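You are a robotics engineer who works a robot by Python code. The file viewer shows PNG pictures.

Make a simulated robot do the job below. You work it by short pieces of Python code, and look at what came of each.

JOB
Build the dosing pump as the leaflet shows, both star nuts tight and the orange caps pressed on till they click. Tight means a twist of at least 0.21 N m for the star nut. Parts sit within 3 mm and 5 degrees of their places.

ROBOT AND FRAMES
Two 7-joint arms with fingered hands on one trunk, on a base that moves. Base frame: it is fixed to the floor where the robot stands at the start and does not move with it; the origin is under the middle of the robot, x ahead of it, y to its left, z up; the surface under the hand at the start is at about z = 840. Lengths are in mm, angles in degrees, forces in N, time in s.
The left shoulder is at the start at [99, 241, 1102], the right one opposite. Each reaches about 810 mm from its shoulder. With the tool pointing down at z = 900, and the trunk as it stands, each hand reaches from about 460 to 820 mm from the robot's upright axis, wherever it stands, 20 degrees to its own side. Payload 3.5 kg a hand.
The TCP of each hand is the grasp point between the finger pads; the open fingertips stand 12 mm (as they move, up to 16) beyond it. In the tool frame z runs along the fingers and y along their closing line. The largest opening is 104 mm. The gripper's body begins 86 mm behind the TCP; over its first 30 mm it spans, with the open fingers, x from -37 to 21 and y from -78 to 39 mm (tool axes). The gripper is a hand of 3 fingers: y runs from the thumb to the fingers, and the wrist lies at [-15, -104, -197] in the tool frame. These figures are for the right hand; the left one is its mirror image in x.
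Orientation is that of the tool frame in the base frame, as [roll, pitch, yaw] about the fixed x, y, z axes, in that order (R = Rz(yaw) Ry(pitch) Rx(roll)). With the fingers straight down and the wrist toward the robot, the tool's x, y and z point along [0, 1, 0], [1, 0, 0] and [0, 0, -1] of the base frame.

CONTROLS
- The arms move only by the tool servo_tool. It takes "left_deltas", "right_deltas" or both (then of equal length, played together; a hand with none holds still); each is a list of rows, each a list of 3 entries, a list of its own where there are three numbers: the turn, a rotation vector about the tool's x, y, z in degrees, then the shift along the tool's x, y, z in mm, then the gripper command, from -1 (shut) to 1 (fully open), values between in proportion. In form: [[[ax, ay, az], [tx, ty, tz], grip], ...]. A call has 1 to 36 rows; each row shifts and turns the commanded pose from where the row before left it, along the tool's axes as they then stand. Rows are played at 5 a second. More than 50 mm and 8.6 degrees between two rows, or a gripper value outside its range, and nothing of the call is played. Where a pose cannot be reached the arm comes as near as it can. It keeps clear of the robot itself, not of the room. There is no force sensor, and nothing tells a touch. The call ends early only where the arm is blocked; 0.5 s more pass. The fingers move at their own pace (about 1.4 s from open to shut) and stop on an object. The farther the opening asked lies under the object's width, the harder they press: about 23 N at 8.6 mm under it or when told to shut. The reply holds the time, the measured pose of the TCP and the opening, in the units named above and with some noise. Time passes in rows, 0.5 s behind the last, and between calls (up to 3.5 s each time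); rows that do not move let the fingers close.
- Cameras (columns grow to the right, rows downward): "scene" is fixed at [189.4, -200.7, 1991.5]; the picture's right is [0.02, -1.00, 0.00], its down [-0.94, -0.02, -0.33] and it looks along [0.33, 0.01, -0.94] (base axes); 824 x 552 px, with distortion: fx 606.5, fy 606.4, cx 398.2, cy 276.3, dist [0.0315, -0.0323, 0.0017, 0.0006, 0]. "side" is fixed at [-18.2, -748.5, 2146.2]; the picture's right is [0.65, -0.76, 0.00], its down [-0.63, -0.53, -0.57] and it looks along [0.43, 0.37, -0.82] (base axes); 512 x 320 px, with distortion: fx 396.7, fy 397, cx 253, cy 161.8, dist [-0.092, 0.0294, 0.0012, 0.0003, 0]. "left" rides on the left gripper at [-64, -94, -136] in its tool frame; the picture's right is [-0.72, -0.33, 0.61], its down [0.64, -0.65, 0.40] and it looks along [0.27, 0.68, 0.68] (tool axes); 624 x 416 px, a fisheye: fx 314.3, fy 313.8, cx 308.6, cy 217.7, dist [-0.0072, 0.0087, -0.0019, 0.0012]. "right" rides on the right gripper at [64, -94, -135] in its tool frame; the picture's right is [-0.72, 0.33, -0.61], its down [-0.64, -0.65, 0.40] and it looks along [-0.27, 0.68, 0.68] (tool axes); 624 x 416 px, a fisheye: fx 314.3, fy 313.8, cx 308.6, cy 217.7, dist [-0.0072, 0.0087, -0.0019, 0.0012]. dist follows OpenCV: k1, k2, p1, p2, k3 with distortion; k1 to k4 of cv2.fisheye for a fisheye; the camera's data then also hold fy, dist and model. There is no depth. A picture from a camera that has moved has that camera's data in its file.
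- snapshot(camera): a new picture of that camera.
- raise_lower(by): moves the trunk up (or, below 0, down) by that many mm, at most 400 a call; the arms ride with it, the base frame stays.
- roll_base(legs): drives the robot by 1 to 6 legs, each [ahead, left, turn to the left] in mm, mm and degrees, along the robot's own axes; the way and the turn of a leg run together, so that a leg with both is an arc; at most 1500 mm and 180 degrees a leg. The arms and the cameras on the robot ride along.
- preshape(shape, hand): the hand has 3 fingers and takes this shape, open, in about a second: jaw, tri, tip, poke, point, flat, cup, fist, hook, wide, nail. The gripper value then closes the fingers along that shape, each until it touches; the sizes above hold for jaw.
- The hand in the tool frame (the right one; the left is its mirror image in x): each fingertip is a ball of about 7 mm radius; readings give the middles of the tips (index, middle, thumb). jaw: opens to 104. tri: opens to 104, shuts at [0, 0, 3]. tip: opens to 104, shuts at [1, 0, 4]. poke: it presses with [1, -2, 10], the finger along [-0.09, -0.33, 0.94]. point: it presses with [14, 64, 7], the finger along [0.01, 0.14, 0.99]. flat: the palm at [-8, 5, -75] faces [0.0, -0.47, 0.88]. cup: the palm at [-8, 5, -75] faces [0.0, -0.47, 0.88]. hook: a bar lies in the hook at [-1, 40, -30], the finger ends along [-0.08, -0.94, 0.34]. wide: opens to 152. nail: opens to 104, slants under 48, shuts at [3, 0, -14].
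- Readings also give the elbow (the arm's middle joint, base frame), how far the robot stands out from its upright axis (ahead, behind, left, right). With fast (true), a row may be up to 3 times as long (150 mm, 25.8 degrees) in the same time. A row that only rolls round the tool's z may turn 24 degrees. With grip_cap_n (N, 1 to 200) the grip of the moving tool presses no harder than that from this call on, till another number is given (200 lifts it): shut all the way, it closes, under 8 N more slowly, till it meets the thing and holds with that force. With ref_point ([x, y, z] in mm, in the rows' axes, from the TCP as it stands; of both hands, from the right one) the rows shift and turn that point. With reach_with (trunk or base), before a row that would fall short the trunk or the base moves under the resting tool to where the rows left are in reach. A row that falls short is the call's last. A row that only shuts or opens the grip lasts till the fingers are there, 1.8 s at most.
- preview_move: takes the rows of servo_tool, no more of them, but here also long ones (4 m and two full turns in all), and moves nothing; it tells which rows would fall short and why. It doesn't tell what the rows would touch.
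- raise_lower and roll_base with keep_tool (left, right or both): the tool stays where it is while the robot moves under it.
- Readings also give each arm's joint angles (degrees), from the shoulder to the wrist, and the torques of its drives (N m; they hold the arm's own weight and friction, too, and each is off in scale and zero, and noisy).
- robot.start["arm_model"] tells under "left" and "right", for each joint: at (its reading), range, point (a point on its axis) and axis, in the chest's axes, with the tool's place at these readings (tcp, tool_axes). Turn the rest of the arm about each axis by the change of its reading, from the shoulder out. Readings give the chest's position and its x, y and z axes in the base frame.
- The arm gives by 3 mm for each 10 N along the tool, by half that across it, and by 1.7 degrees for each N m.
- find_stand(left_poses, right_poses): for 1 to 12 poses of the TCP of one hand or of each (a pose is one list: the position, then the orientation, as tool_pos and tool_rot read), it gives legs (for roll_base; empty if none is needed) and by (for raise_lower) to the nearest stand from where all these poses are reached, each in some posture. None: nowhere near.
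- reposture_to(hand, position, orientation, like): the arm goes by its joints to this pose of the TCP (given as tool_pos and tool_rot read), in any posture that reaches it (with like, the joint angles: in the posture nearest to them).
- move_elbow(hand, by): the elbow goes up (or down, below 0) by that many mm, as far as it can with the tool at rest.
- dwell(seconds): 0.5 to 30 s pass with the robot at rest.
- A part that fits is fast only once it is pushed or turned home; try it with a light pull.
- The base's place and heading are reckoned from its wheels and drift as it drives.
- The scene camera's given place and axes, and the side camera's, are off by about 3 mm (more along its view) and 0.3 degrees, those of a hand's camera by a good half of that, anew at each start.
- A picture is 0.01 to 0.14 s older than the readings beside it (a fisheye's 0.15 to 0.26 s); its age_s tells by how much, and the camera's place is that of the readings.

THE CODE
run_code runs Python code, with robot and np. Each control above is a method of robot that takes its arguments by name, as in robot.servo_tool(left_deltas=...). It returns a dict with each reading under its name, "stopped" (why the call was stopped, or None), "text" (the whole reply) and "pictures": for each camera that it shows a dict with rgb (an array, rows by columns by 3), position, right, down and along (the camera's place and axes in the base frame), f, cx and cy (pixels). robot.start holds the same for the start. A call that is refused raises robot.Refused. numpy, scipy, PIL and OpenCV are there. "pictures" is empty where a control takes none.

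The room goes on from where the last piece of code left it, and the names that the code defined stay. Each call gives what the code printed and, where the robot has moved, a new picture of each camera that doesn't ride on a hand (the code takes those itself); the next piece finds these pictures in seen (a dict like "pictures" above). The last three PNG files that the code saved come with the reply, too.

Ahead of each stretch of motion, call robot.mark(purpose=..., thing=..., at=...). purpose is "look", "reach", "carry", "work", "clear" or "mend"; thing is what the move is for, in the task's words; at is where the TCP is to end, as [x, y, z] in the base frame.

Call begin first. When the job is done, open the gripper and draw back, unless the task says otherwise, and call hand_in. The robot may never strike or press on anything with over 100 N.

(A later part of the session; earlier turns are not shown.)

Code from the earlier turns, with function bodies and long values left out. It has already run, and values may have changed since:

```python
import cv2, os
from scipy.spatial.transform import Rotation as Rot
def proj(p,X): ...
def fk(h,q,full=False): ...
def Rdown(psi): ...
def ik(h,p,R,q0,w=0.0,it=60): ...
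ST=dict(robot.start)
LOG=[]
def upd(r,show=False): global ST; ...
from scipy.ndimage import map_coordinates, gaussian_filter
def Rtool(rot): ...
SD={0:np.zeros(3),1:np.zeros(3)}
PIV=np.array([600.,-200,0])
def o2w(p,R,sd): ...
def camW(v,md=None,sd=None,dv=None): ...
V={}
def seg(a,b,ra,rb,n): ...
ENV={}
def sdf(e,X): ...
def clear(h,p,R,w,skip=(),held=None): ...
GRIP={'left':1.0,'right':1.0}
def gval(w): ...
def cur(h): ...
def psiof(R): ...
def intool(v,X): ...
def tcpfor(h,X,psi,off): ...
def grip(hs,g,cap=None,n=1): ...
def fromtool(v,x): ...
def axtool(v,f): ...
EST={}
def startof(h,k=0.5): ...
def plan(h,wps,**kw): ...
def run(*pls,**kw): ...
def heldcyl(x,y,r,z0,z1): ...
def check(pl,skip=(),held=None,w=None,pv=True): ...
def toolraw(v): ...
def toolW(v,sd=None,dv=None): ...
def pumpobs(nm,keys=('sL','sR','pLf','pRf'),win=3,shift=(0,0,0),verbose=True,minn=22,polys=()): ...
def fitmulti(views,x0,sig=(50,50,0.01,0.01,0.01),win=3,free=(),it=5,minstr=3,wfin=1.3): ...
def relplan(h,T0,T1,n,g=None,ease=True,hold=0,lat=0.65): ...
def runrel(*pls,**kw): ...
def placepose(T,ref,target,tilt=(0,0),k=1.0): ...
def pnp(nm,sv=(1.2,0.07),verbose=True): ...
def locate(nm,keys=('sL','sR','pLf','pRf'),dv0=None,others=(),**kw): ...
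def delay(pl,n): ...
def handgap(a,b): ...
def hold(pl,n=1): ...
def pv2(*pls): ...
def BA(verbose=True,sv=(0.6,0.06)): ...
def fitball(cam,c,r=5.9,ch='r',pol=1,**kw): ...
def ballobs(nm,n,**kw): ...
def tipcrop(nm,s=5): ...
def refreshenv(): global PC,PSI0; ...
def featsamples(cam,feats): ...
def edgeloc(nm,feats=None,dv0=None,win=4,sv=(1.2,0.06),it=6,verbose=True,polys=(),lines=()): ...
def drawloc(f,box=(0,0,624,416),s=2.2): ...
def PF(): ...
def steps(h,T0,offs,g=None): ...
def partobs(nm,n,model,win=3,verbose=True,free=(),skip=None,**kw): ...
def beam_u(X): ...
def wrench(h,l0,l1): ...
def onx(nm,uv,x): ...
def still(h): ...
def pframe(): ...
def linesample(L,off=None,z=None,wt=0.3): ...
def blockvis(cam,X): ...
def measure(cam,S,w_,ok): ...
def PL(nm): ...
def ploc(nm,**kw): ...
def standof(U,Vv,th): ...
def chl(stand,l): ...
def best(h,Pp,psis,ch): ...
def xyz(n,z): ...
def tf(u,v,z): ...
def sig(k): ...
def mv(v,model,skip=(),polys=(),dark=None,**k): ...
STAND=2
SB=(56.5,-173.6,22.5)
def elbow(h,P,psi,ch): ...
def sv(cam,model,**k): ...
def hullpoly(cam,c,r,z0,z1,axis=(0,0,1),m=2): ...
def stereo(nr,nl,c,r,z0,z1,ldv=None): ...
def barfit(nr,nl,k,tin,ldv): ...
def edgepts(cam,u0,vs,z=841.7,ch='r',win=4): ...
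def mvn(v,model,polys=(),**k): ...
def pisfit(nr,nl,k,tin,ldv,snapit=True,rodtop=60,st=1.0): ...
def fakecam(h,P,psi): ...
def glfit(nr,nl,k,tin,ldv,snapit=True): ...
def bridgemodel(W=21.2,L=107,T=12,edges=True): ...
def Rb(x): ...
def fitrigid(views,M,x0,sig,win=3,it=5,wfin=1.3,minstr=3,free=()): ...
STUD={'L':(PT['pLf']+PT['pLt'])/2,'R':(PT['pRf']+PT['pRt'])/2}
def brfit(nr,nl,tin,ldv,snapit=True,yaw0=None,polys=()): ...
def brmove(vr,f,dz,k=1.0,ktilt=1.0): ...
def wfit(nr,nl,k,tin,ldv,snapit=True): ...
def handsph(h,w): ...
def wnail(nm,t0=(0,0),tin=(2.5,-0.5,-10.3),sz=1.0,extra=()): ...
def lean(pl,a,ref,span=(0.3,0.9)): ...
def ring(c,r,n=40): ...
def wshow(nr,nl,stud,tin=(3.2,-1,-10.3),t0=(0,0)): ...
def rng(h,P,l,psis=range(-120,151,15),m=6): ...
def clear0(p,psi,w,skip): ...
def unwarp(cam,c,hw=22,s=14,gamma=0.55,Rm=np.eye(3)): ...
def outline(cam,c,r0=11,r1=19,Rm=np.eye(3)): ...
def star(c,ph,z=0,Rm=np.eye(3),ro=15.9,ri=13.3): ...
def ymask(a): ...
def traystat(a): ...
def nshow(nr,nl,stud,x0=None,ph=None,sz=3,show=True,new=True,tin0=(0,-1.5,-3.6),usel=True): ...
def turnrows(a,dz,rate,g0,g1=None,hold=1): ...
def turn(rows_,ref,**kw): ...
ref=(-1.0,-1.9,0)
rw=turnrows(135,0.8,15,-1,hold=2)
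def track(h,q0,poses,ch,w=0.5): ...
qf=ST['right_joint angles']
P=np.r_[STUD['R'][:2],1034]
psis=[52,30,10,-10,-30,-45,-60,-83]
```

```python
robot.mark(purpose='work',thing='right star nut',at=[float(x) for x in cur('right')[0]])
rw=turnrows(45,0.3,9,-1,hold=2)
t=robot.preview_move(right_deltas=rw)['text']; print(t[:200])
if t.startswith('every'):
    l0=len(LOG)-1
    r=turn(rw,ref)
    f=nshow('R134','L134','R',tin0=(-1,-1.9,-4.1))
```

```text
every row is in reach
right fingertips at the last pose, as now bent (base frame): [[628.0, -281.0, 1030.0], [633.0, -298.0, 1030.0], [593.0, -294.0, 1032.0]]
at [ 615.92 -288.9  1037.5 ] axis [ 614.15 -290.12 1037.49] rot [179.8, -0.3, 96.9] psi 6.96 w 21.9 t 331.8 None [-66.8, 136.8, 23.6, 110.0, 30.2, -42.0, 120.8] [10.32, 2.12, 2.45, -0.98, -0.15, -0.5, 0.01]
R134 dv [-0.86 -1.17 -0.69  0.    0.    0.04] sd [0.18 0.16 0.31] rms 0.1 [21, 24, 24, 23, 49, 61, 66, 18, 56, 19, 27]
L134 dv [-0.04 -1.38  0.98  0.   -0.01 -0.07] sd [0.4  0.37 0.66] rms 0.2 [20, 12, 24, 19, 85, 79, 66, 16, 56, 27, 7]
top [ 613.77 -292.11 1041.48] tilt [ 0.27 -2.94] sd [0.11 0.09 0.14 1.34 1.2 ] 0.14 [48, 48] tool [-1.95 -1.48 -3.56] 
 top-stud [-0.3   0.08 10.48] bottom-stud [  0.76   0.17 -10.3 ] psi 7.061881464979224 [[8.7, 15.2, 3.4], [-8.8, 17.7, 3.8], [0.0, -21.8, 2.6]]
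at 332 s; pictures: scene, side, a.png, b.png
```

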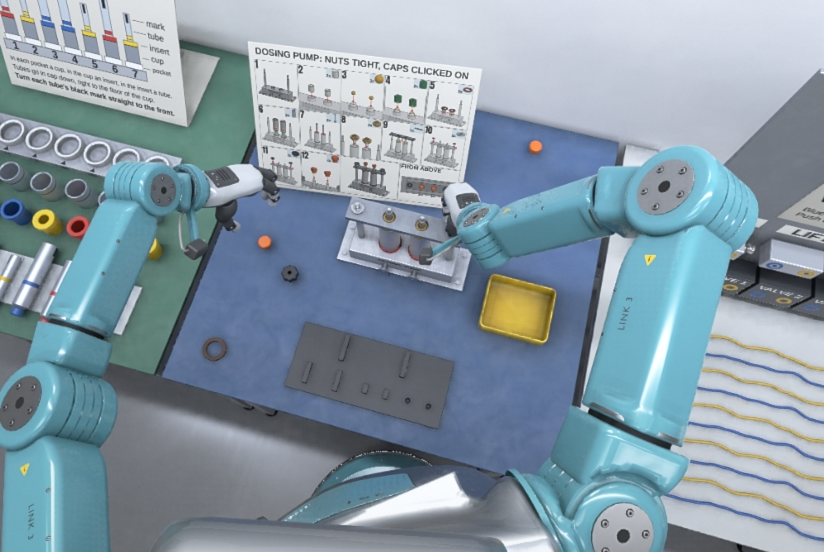

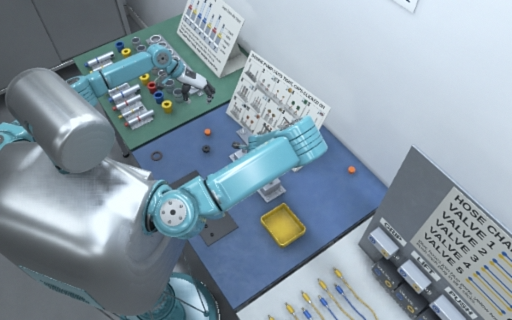

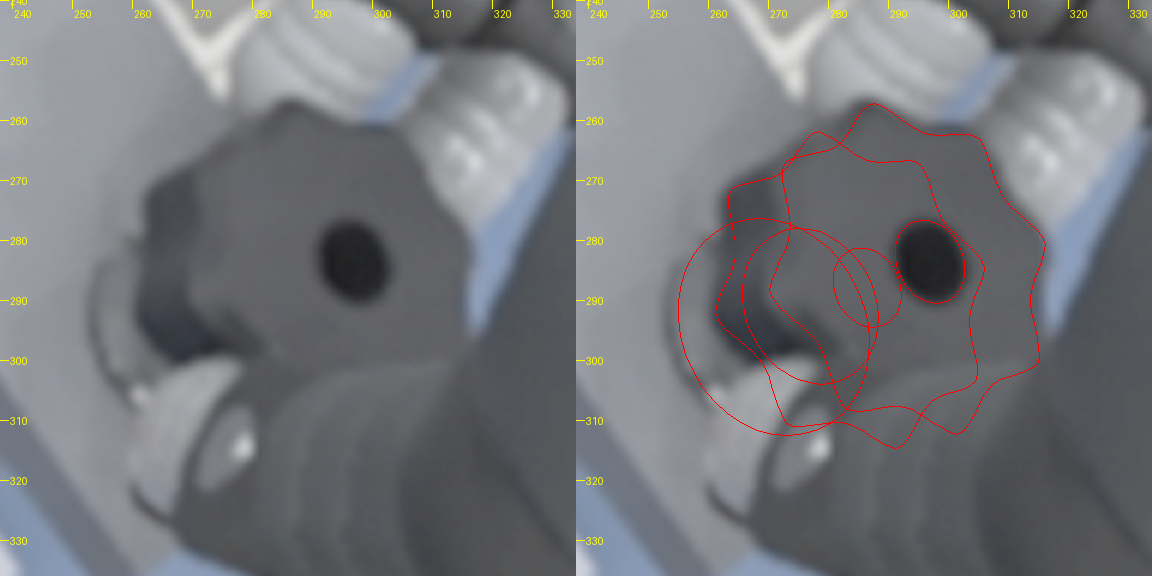

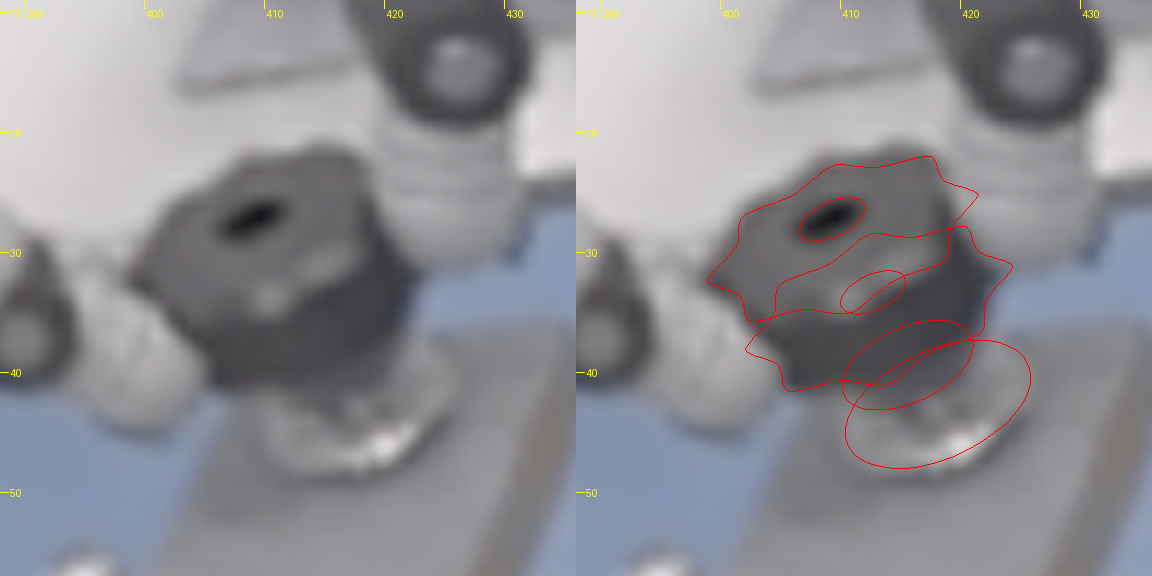

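```python
l0=len(LOG)-1
robot.mark(purpose='mend',thing='arm posture for turning the right star nut',at=[float(STUD['R'][0]),float(STUD['R'][1]),1037.0])
r=grip(['right'],gval(44))
print(wrench('right',LOG[-1],LOG[l0]))
f=nshow('R135','L135','R',tin0=(-1,-1.9,-4.1))
```

```text
right w 43.4 [[8.7, 30.0, 3.7], [-8.7, 29.0, 4.5], [-0.6, -31.6, 2.7]] [ 615.42 -291.2  1034.9 ] [179.9, -0.1, 96.8] t 333.2
(array([-1.46,  0.66,  3.33]), array([ 0.5 , -0.74, -0.33, -0.02, -0.05,  0.05, -0.04]))
R135 dv [ 0.05 -0.51 -0.2   0.05 -0.01 -0.11] sd [0.18 0.15 0.31] rms 0.15 [20, 23, 21, 16, 49, 58, 66, 17, 56, 18, 27]
L135 dv [-0.46 -0.23  0.93  0.    0.   -0.07] sd [0.4  0.37 0.65] rms 0.2 [21, 12, 24, 19, 82, 80, 66, 16, 56, 27, 7]
top [ 613.63 -292.45 1041.54] tilt [ 0.16 -2.27] sd [0.12 0.09 0.15 1.41 1.06] 0.15 [48, 48] tool [-0.1  -1.96 -6.84] 
 top-stud [-0.44 -0.27 10.54] bottom-stud [  0.38  -0.22 -10.24] psi 6.811064065684847 [[8.7, 30.0, 3.7], [-8.7, 29.0, 4.5], [-0.6, -31.6, 2.7]]
at 333 s; pictures: scene, side, a.png, b.png
```

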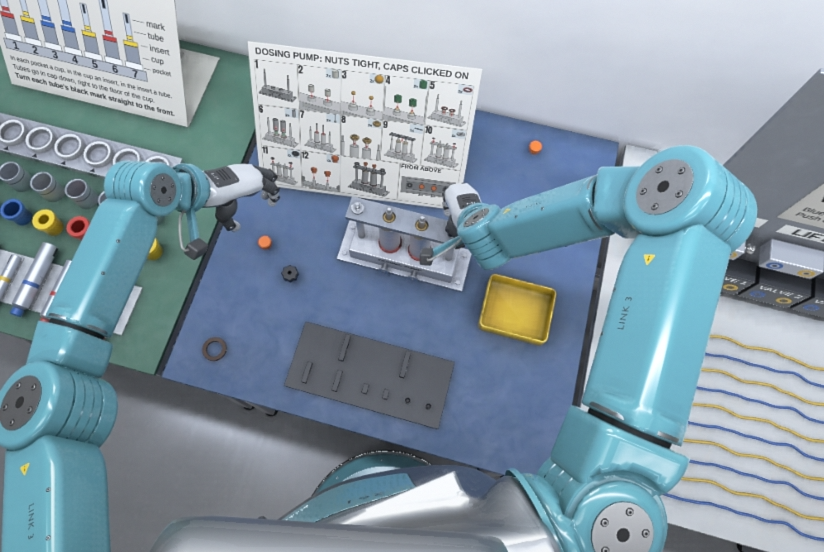

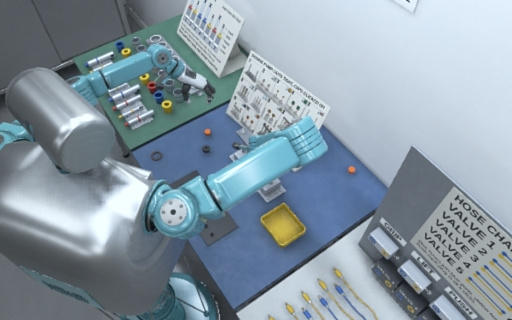

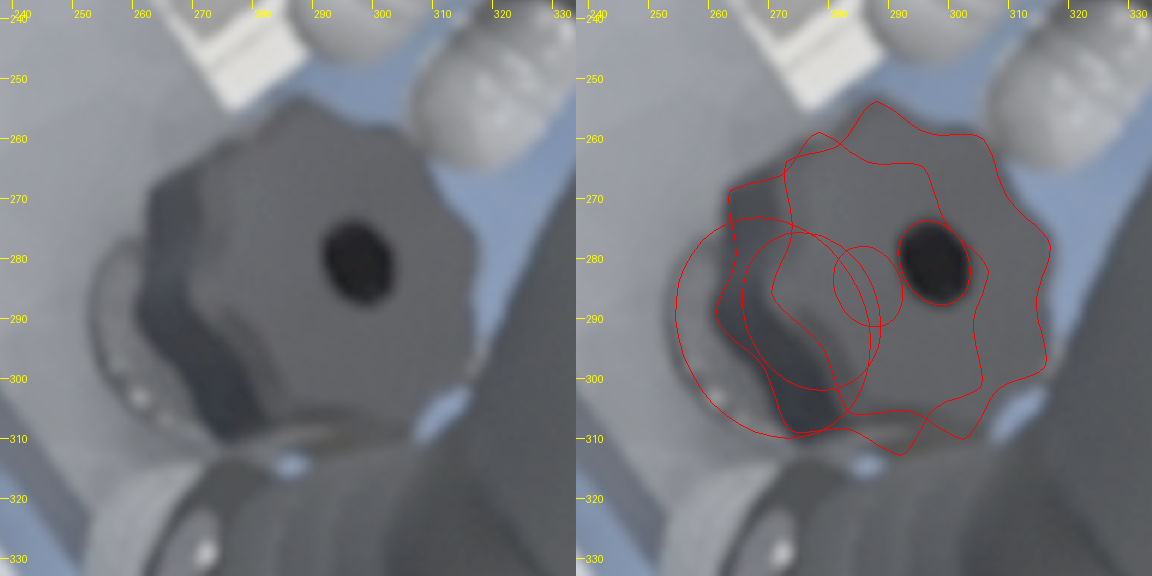

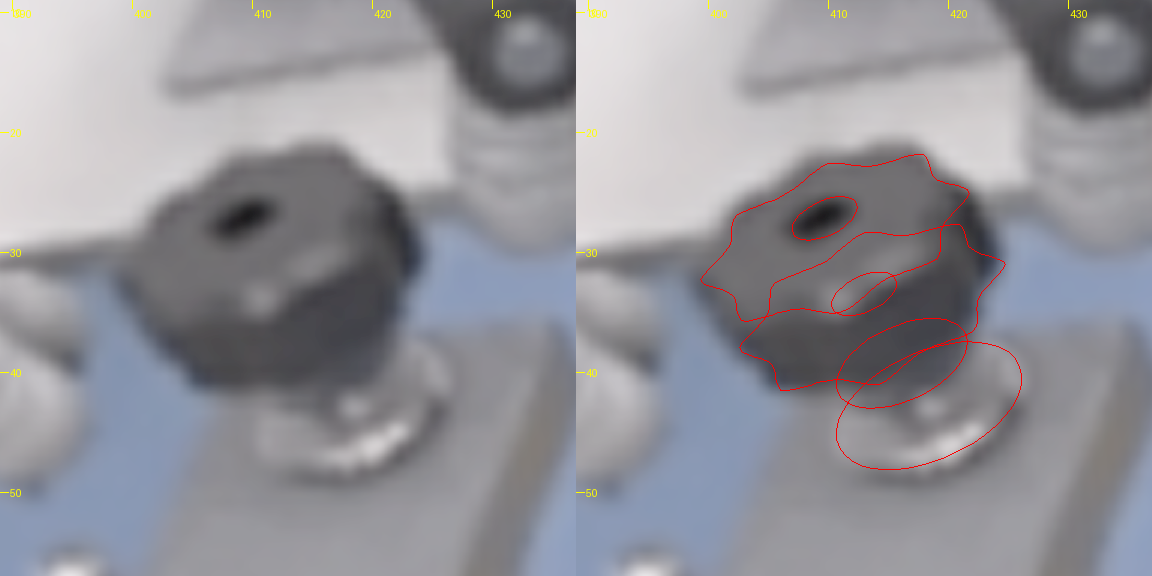

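```python
def chestnow():
    c=np.array(ST['chest position'],float); Rc=np.array(ST['chest axes']).T
    return c,Rc
def armclear(q,w=44,skip=()):
    c,Rc=chestnow(); p,R,ps,axs=fk('right',q,True); p=c+Rc@p; R=Rc@R; ps=ps@Rc.T+c
    out=clear('right',p,R,w,skip)[:1]
    S=np.vstack([seg(ps[3],ps[5],60,45,6),seg(ps[1],ps[3],60,60,5)])
    for n,e in ENV.items():
        d=sdf(e,S[:,:3])-S[:,3]; out.append((round(float(d.min()),1),n,'arm'))
    return p,R,sorted(out)[:2]
ch=chestnow(); qf=np.array(ST['right_joint angles'])
for z0,psi0,z1,psi1 in ((1100,7,1100,52),(1100,30,1100,52),(1100,30,1100,30)):
    qa=track('right',qf,[(np.r_[STUD['R'][:2],z0],Rdown(psi0))],ch,w=0.1)[0]
    qb=track('right',[72,68,-102,106,34,-39,83],[(np.r_[STUD['R'][:2],z1],Rdown(psi1))],ch,w=0.3)[0]
    print(np.round(qa[0]),qa[1],np.round(qb[0]),qb[1])
    for t in np.linspace(0,1,9):
        p,R,cl=armclear(qa[0]+(qb[0]-qa[0])*t); print('   ',np.round(p),np.round(R[:,2],2),cl)
```

```text
[-55. 132.  24. 116.  42. -44. 108.] 1.9348435397713102e-13 [  87.   72. -103.  105.   79.  -37.    8.] 2.0448258526783043e-13
    [ 614. -292. 1100.] [-0. -0. -1.] [(60.0, 'rodR', 0), (205.0, 'panel', 'arm')]
    [ 646. -401. 1141.] [ 0.05 -0.11 -0.99] [(140.6, 'pRst', 20), (201.2, 'panel', 'arm')]
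    [ 642. -482. 1157.] [ 0.04 -0.14 -0.99] [(158.6, 'panel', 34), (175.5, 'panel', 'arm')]
    [ 624. -523. 1144.] [-0.01 -0.1  -1.  ] [(117.5, 'panel', 30), (147.1, 'panel', 'arm')]
    [ 607. -518. 1115.] [-0.06 -0.02 -1.  ] [(115.1, 'panel', 30), (136.9, 'panel', 'arm')]
    [ 599. -476. 1087.] [-0.11  0.05 -0.99] [(132.6, 'panel', 34), (144.0, 'panel', 'arm')]
    [ 600. -412. 1074.] [-0.12  0.08 -0.99] [(92.7, 'bridge', 0), (161.8, 'panel', 'arm')]
    [ 605. -345. 1080.] [-0.09  0.06 -0.99] [(44.5, 'pRst', 0), (175.6, 'panel', 'arm')]
    [ 614. -292. 1100.] [-0. -0. -1.] [(49.9, 'rodR', 0), (180.4, 'panel', 'arm')]
[-51. 131.  15. 112.  37. -22.  91.] 5.674046816048002e-13 [  87.   72. -103.  105.   79.  -37.    8.] 2.0448258526783043e-13
    [ 614. -292. 1100.] [-0. -0. -1.] [(53.5, 'rodR', 0), (206.1, 'panel', 'arm')]
    [ 651. -395. 1140.] [ 0.1  -0.08 -0.99] [(140.0, 'pRst', 0), (188.4, 'panel', 'arm')]
    [ 652. -473. 1155.] [ 0.11 -0.11 -0.99] [(142.2, 'panel', 34), (156.9, 'panel', 'arm')]
    [ 638. -513. 1142.] [ 0.09 -0.08 -0.99] [(111.4, 'panel', 34), (132.3, 'panel', 'arm')]
    [ 623. -508. 1114.] [ 0.04 -0.02 -1.  ] [(109.8, 'panel', 34), (128.8, 'panel', 'arm')]
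    [ 615. -468. 1088.] [-0.01  0.05 -1.  ] [(130.1, 'panel', 34), (139.6, 'panel', 'arm')]
    [ 612. -406. 1076.] [-0.04  0.09 -1.  ] [(88.7, 'bridge', 0), (160.0, 'panel', 'arm')]
    [ 612. -342. 1081.] [-0.05  0.07 -1.  ] [(46.0, 'pRst', 0), (174.9, 'panel', 'arm')]
    [ 614. -292. 1100.] [-0. -0. -1.] [(49.9, 'rodR', 0), (180.4, 'panel', 'arm')]
[-51. 131.  15. 112.  37. -22.  91.] 5.674046816048002e-13 [  83.   71. -100.  112.   52.  -47.   50.] 2.7220849952561904e-13
    [ 614. -292. 1100.] [-0. -0. -1.] [(53.5, 'rodR', 0), (206.1, 'panel', 'arm')]
    [ 650. -391. 1139.] [ 0.1  -0.06 -0.99] [(137.7, 'pRst', 0), (191.4, 'panel', 'arm')]
    [ 652. -466. 1154.] [ 0.13 -0.08 -0.99] [(150.8, 'panel', 34), (165.7, 'panel', 'arm')]
    [ 639. -504. 1143.] [ 0.12 -0.05 -0.99] [(124.0, 'panel', 34), (147.5, 'panel', 'arm')]
    [ 626. -501. 1118.] [ 0.08  0.01 -1.  ] [(125.2, 'panel', 34), (148.3, 'panel', 'arm')]
    [ 617. -463. 1092.] [ 0.03  0.07 -1.  ] [(147.8, 'panel', 34), (163.9, 'panel', 'arm')]
    [ 614. -404. 1080.] [-0.01  0.11 -0.99] [(95.3, 'bridge', 0), (183.0, 'panel', 'arm')]
    [ 613. -342. 1083.] [-0.03  0.09 -1.  ] [(53.2, 'pRst', 0), (191.6, 'panel', 'arm')]
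    [ 614. -292. 1100.] [-0. -0. -1.] [(53.5, 'rodR', 0), (188.2, 'panel', 'arm')]
at 333 s; pictures: none, as the robot has not moved
```

```python
p,R=startof('right')
pl=plan('right',[(p[0],p[1],1060,8),(p[0],p[1]-15,1100,28)])
c_,ok=check(pl,w=44,skip=('pRst',))
assert ok
r=run(pl)
def w2o(p,R):
    sd=SD[STAND]; Rz=Rot.from_euler('z',sd[2],degrees=True).as_matrix()
    return PIV+Rz.T@(np.array(p,float)-PIV-np.array([sd[0],sd[1],0])), Rz.T@R
po,Ro=w2o(np.r_[tcpfor('right',STUD['R'],52,(-0.5,-1.6)),1090],Rdown(52))
eul=Rot.from_matrix(Ro).as_euler('xyz',degrees=True); print(po,eul)
try:
    r=upd(robot.reposture_to(hand='right',position=[float(x) for x in po],orientation=[float(x) for x in eul],like=[85,72,-103,106,65,-35,25]))
    EST.clear(); print(r['stopped'],cur('right')[0],ST['right_tool_rot'],ST['right_joint angles'],ST['right_elbow'],ST['time'],ST["right joints allow a turn about the tool's z of"])
except robot.Refused as e: print('refused',e)
```

```text
right 7 rows; clearance [(13.2, 'bridge', 0.0, 0), (29.9, 'pRs', 0.0, 20), (33.5, 'glR', 0.0, 0), (34.6, 'rodR', 1.0, 0)] every row is in reach
right at [ 615.74 -306.7  1099.3 ] err [ 0.32 -0.5  -0.7 ] rot [-180.0, -0.1, 118.0] w 43.6 t 335.0
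[ 614.95 -291.32 1090.  ] [180.     0.   141.94]
None [ 615.22 -289.3  1090.1 ] [-179.8, -0.1, 142.0] [81.6, 70.9, -98.8, 104.0, 77.2, -36.7, 8.2] [393.0, -589.4, 1371.0] 339.4 [80.0, -90.0]
at 339 s; pictures: scene, side
```

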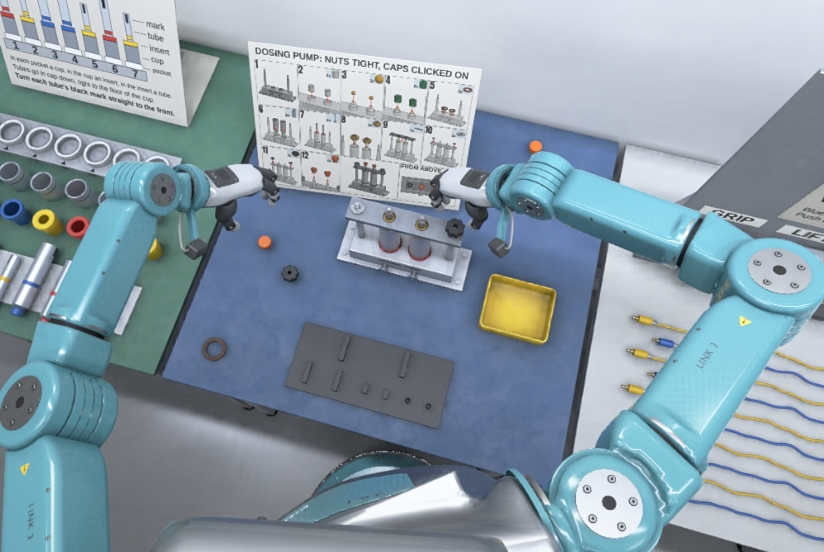

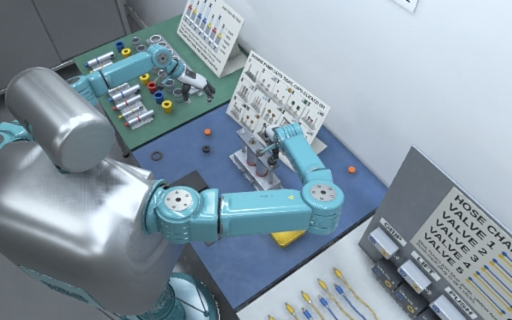

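```python
for a in (90,112,135):
    rw=[[[0,0,0],[0,0,26],gval(44)],[[0,0,0],[0,0,26],gval(44)]]+turnrows(a,0.8,12,gval(44),hold=0)
    print(a,robot.preview_move(right_deltas=rw)['text'][:330])
def nphase(nm,c,ph0,zs=(-2.5,-12.5)):
    """lobe phase by matching the silhouette's edge strength"""
    cam=camW(V[nm]); G=np.sqrt(sum(gaussian_filter(cam['rgb'][...,k].astype(float),0.7,order=o)**2 for k in range(3) for o in ((0,1),(1,0))))
    best=[]
    for ph in np.arange(ph0-22,ph0+23,1.0):
        m=np.zeros((416*4,624*4),np.uint8)
        for z in np.linspace(zs[0],zs[1],8): cv2.fillPoly(m,[np.round((proj(cam,star(c,ph,z))+0.5)*4-0.5).astype(np.int32)],1)
        k=cv2.findContours(m,cv2.RETR_EXTERNAL,cv2.CHAIN_APPROX_NONE)[0][0][:,0]; u=(k+0.5)/4-0.5
        best.append((np.sqrt(map_coordinates(G,[u[:,1],u[:,0]],order=1)).mean(),ph))
    return max(best)[1],np.round([b[0] for b in best[::4]],2)
f=nshow('R136','L136','R',x0=np.r_[STUD['R'][:2],1041.5],ph=7)
print(nphase('R136',f['x'][:3],7), nphase('R135',np.array([613.63,-292.45,1041.54]),7))
```

```text
90 every row is in reach
right fingertips at the last pose, as now bent (base frame): [[643.0, -303.0, 1033.0], [632.0, -316.0, 1033.0], [591.0, -273.0, 1034.0]]
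112 every row is in reach
right fingertips at the last pose, as now bent (base frame): [[636.0, -312.0, 1033.0], [622.0, -321.0, 1033.0], [600.0, -265.0, 1034.0]]
135 every row is in reach
right fingertips at the last pose, as now bent (base frame): [[626.0, -319.0, 1033.0], [610.0, -321.0, 1033.0], [611.0, -262.0, 1034.0]]
R136 dv [ 0.37 -1.49 -0.76  0.01 -0.01 -0.12] sd [0.27 0.23 0.58] rms 0.2 [12, 10, 24, 16, 29, 46, 66, 8, 56, 4, 27]
L136 dv [ 0.12 -0.01  1.29  0.01 -0.   -0.07] sd [0.4  0.38 0.67] rms 0.2 [24, 13, 24, 18, 85, 63, 66, 16, 56, 27, 7]
top [ 614.42 -292.55 1041.18] tilt [1.37 0.6 ] sd [0.08 0.06 0.09 1.46 1.64] 0.1 [42, 48] tool [-0.06 -1.43 48.07] 
 top-stud [ 0.35 -0.37 10.18] bottom-stud [  0.13   0.13 -10.62] psi 52.04010717789378 [[7.6, 28.8, 3.9], [-8.7, 29.0, 4.5], [0.0, -29.9, 2.7]]
(np.float64(12.0), array([3.79, 3.81, 3.85, 3.92, 4.02, 4.17, 4.21, 4.21, 4.13, 4.  , 3.87, 3.8 ])) (np.float64(-5.0), array([3.08, 3.1 , 3.16, 3.14, 3.1 , 3.05, 3.03, 3.08, 3.1 , 3.08, 3.08, 3.08]))
at 339 s; pictures: scene, side, a.png, b.png
```

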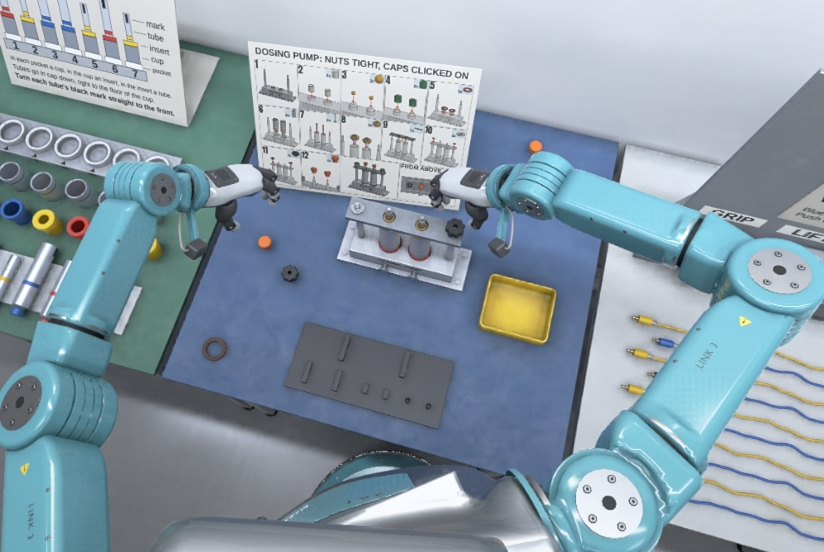

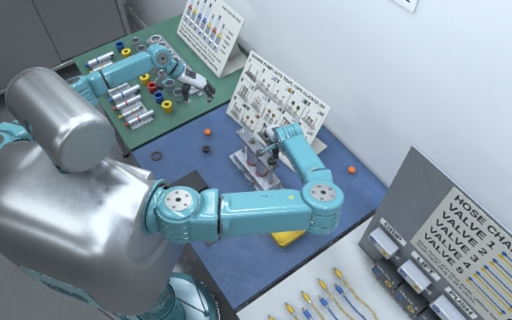

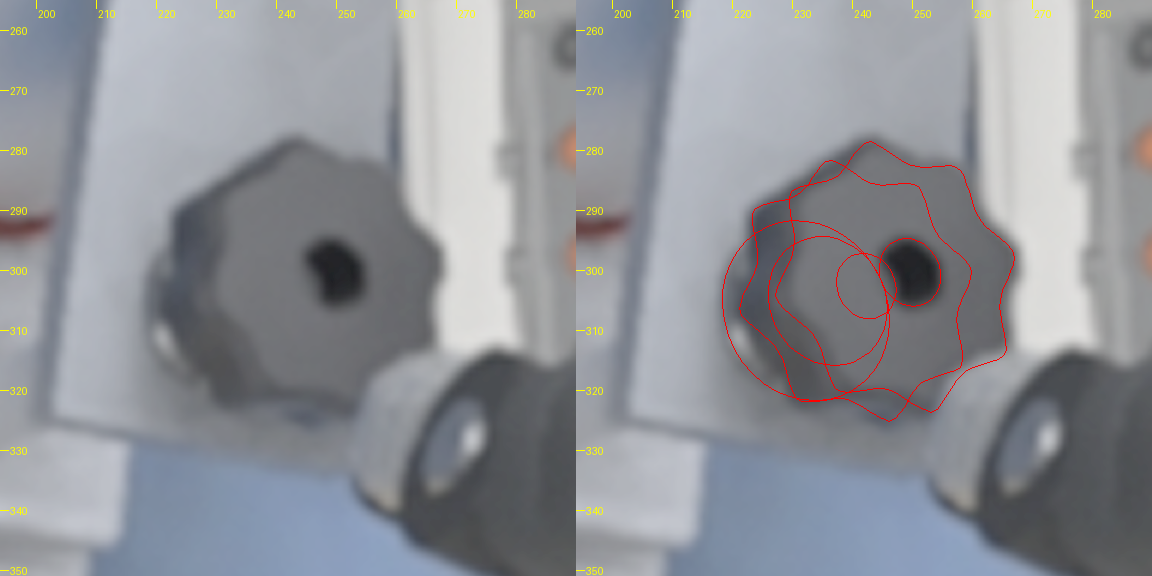

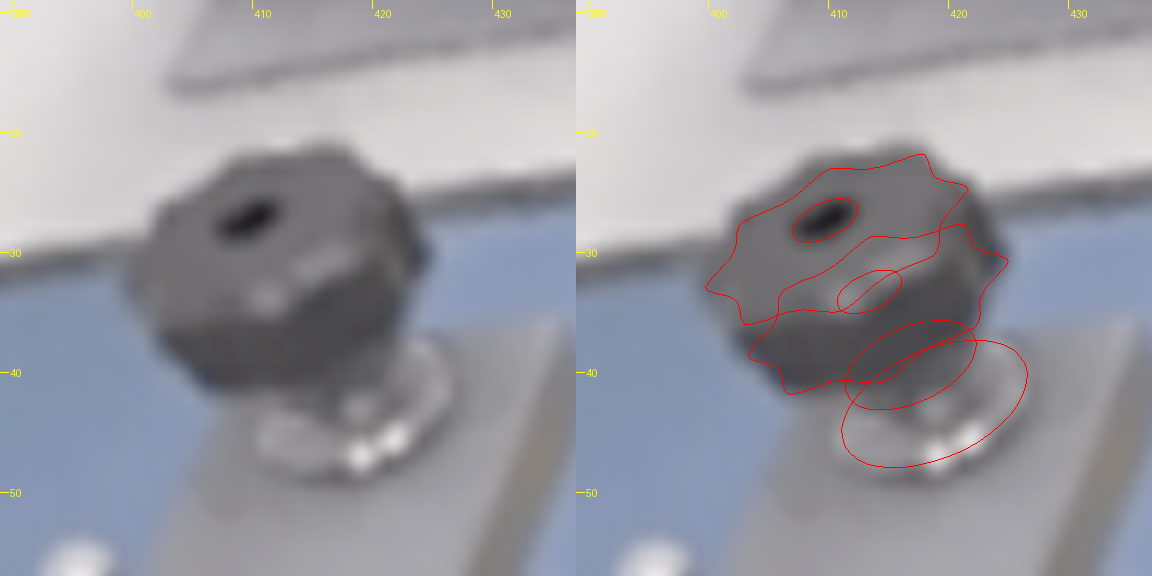

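```python
v=V['R136']; T0=cur('right'); ti=intool(v,np.r_[STUD['R'][:2],1041.3]); print(ti)
d=T0[1]@(ti-np.array([-0.4,-1.6,-4.0]))
robot.mark(purpose='work',thing='right star nut',at=[float(x) for x in T0[0]+d])
r=runrel(relplan('right',T0,(T0[0]+d,Rdown(53)),6,hold=2))
f=nshow('R137','L137','R',x0=np.r_[STUD['R'][:2],1041.5],ph=9)
```

```text
[ 0.44 -1.35 47.95]
right at [ 613.02 -290.6  1037.4 ] moved [ -2.2  -1.3 -52.7] asked [ -0.69   0.62 -51.95] rot [179.8, 0.3, 142.6] w 43.6 t 341.1
R137 dv [ 0.64 -0.37 -0.49  0.02 -0.01 -0.11] sd [0.22 0.17 0.43] rms 0.15 [13, 8, 22, 4, 33, 57, 66, 7, 56, 4, 27]
L137 dv [-0.38 -0.12  1.32  0.01 -0.   -0.08] sd [0.4  0.37 0.65] rms 0.2 [21, 12, 24, 19, 83, 66, 66, 16, 56, 27, 7]
top [ 613.38 -292.76 1041.71] tilt [ 2.75 -0.29] sd [0.09 0.05 0.1  1.23 1.13] 0.15 [48, 48] tool [-0.67 -1.68 -4.11] 
 top-stud [-0.7  -0.58 10.71] bottom-stud [ -0.6    0.42 -10.07] psi 52.635161761408675 [[7.6, 28.8, 3.9], [-8.7, 29.0, 4.5], [0.0, -29.9, 2.7]]
at 341 s; pictures: scene, side, a.png, b.png
```

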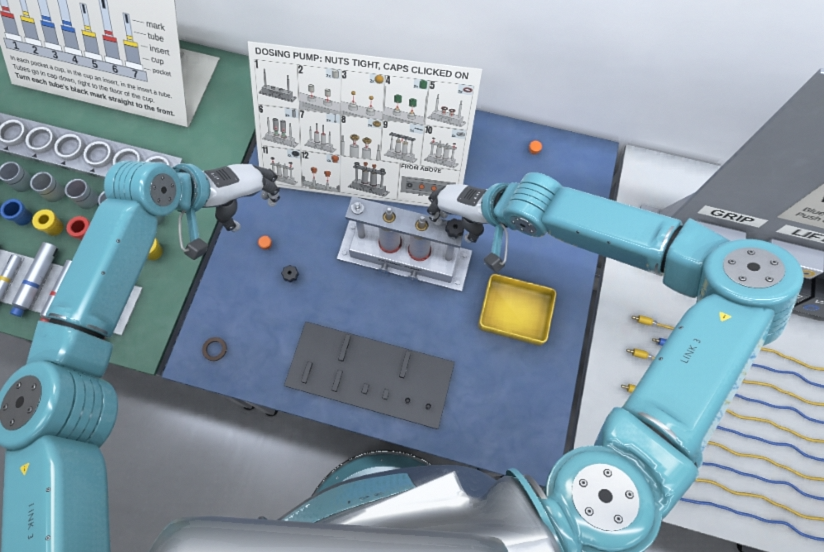

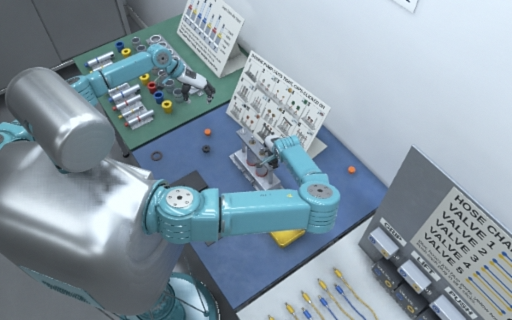

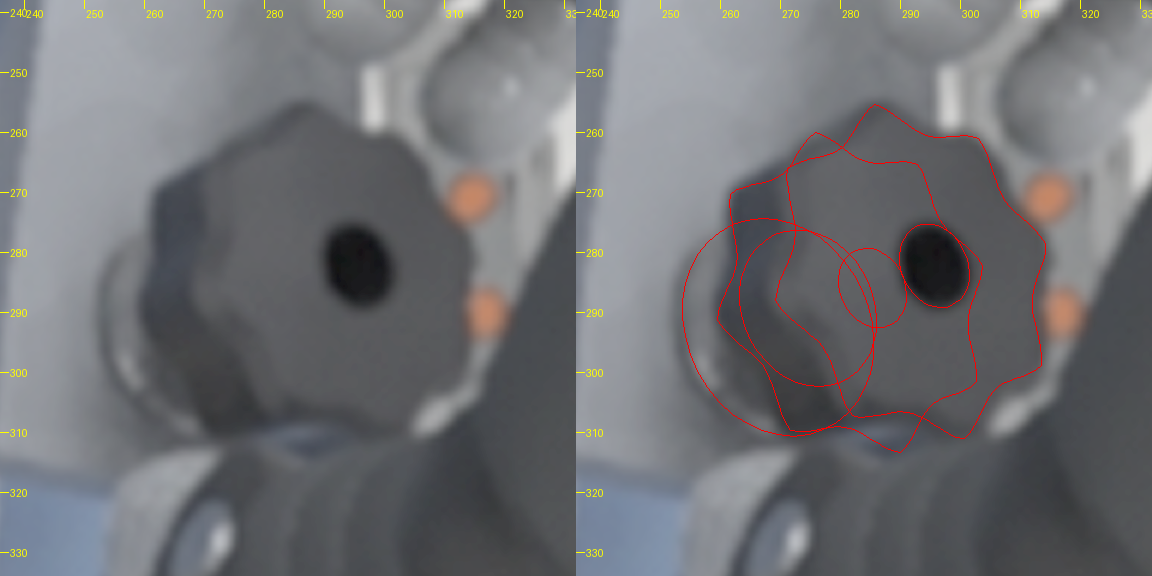

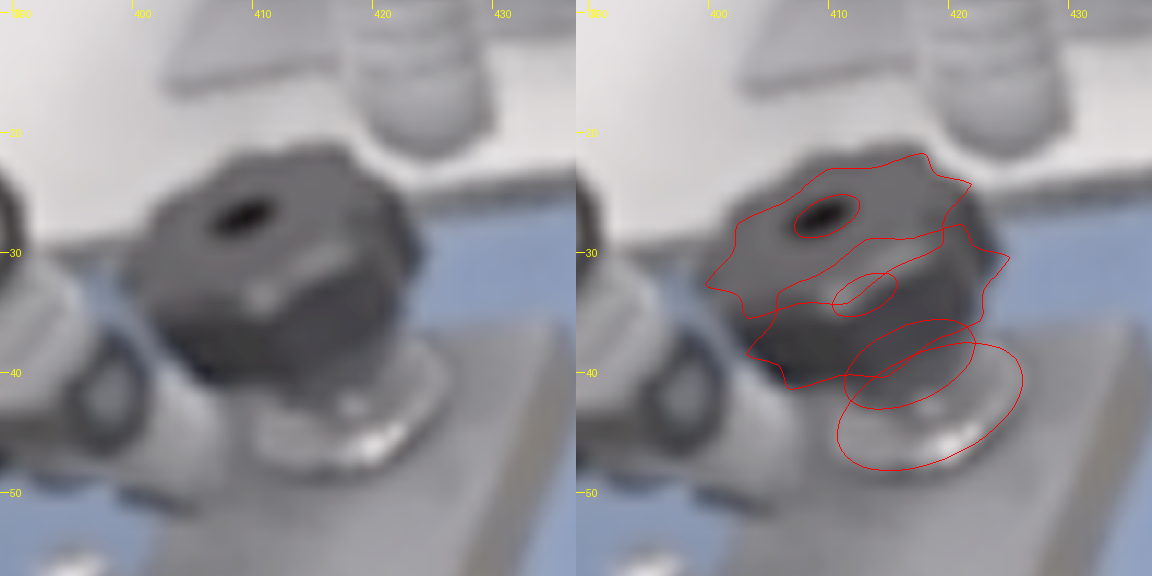

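```python
ref=(-0.5,-1.6,0)
rw=turnrows(135,1.0,12,-1,hold=2); rw[0][1][2]+=1.2
t=robot.preview_move(right_deltas=rw)['text']; print(t[:100]); assert t.startswith('every')
r=grip(['right'],-1,cap=12); l0=len(LOG)-1
try:
    r=turn(rw,ref)
except robot.Refused as e:
    print('refused',e)
f=nshow('R138','L138','R',tin0=(-0.6,-1.7,-4.1))
```

```text
every row is in reach
right fingertips at the last pose, as now bent (base frame): [[626.0, -318.0, 
right w 25.3 [[8.3, 17.9, 3.8], [-7.9, 18.9, 3.9], [0.2, -22.5, 3.1]] [ 613.12 -290.3  1037.1 ] [179.8, 0.3, 142.6] t 342.4
at [ 613.82 -292.3  1038.  ] axis [ 613.12 -290.78 1038.  ] rot [180.0, -0.4, 7.2] psi -82.74 w 23.3 t 345.6 None [64.0, 35.7, -77.1, 80.6, 48.6, -114.3, 146.2] [10.0, 0.92, 2.64, 1.0, 0.39, -0.62, -0.13]
R138 dv [ 2.56 -1.16  0.34 -0.01 -0.01 -0.04] sd [0.25 0.63 1.11] rms 0.15 [0, 0, 0, 0, 0, 7, 0, 56, 0, 0, 7]
L138 dv [-0.45 -0.    1.3   0.01  0.   -0.09] sd [0.39 0.35 0.62] rms 0.15 [24, 16, 24, 24, 82, 84, 66, 16, 56, 27, 7]
top [ 615.05 -293.25 1040.28] tilt [-2.87 -0.51] sd [0.11 0.21 0.28 1.22 1.66] 0.14 [48, 22] tool [-1.74 -0.28 -2.18] 
 top-stud [ 0.97 -1.07  9.28] bottom-stud [  1.16  -2.11 -11.49] psi -82.69010936306688 [[8.3, 17.9, 3.8], [-9.4, 19.0, 4.3], [0.2, -22.5, 3.1]]
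at 346 s; pictures: scene, side, a.png, b.png
```

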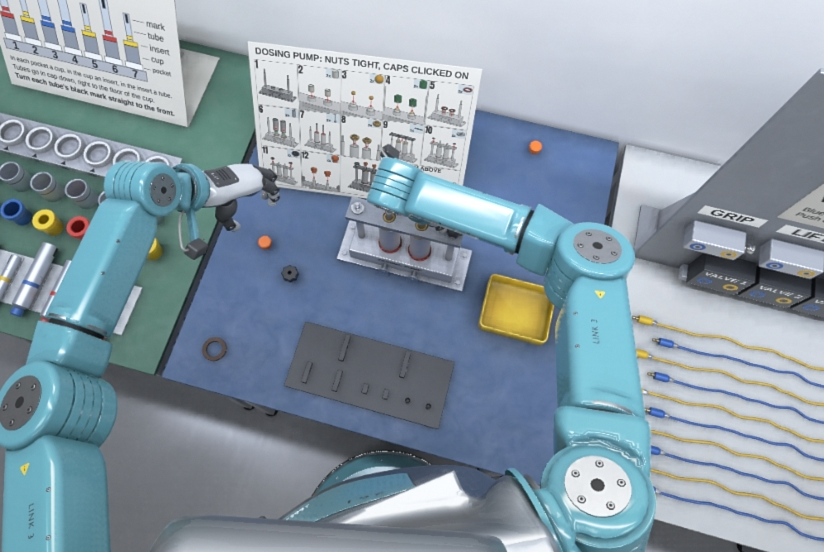

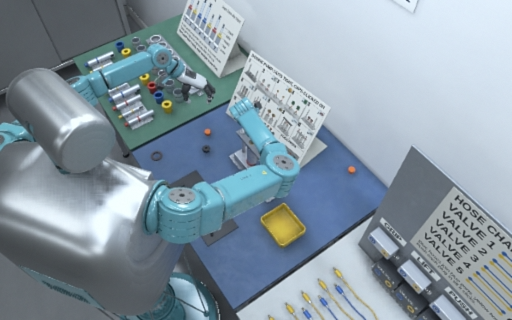

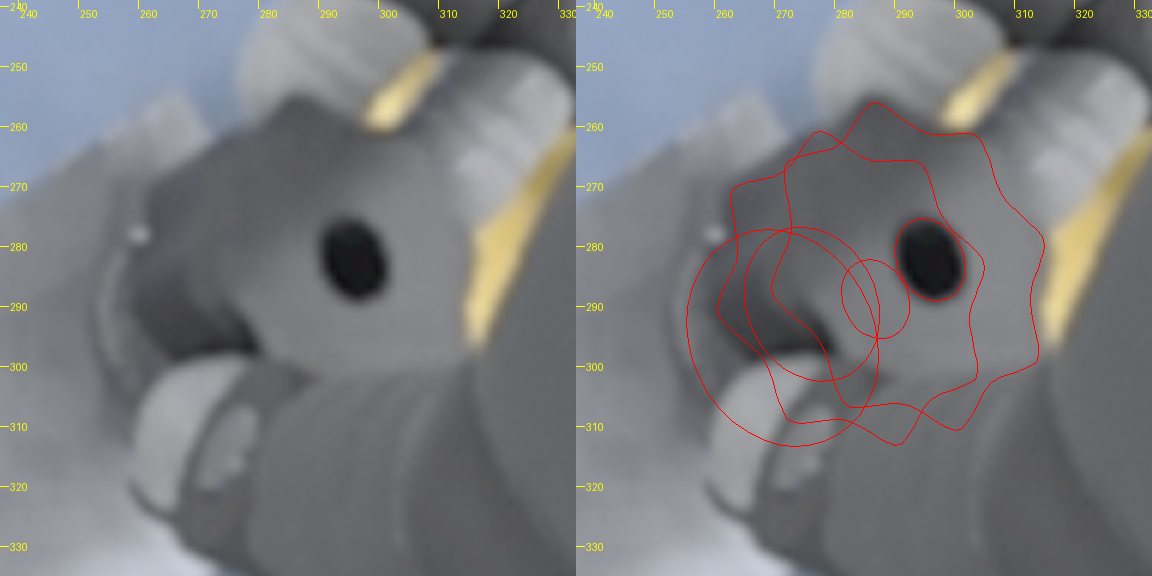

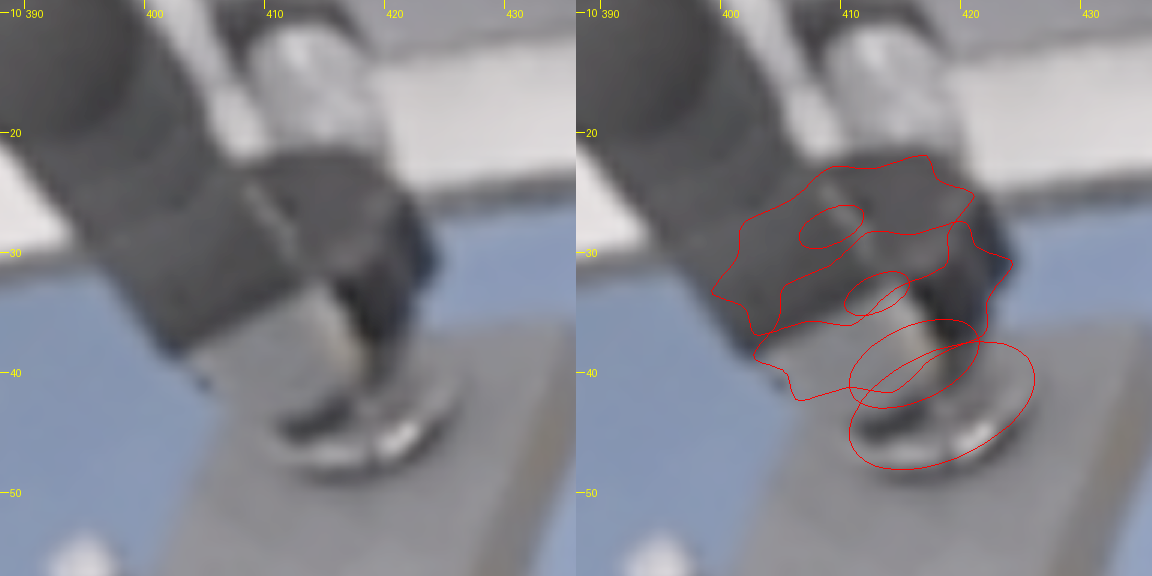

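```python
go=gval(42)
rw=[[[0,0,0],[0,0,0],go]]+turnrows(-135,-1.2,20,go,hold=2)
r=turn(rw,ref)
f=nshow('R139','L139','R',tin0=(-0.6,-1.7,-4.1),ph=8)
```

```text
at [ 613.92 -290.2  1038.2 ] axis [ 613.36 -291.78 1038.19] rot [179.8, 0.0, 143.0] psi 53.06 w 41.7 t 348.8 None [80.5, 67.7, -106.7, 99.5, 75.3, -27.4, 8.2] [10.09, 0.52, 5.04, 0.26, 0.04, 0.24, 0.07]
R139 dv [ 0.59 -0.04 -1.28  0.03  0.01 -0.2 ] sd [0.27 0.17 0.54] rms 0.3 [12, 8, 22, 4, 32, 55, 66, 7, 56, 4, 27]
L139 dv [-0.14 -0.12  0.86  0.01 -0.   -0.08] sd [0.39 0.36 0.64] rms 0.2 [22, 12, 24, 17, 83, 64, 66, 16, 56, 27, 7]
top [ 613.43 -292.65 1041.29] tilt [2.32 0.38] sd [0.09 0.05 0.09 1.26 1.16] 0.15 [48, 48] tool [-0.68 -2.49 -4.28] 
 top-stud [-0.65 -0.46 10.29] bottom-stud [ -0.79   0.38 -10.5 ] psi 52.883224763786984 [[9.7, 27.7, 3.9], [-9.5, 27.7, 4.0], [0.3, -30.0, 3.7]]
at 349 s; pictures: scene, side, a.png, b.png
```

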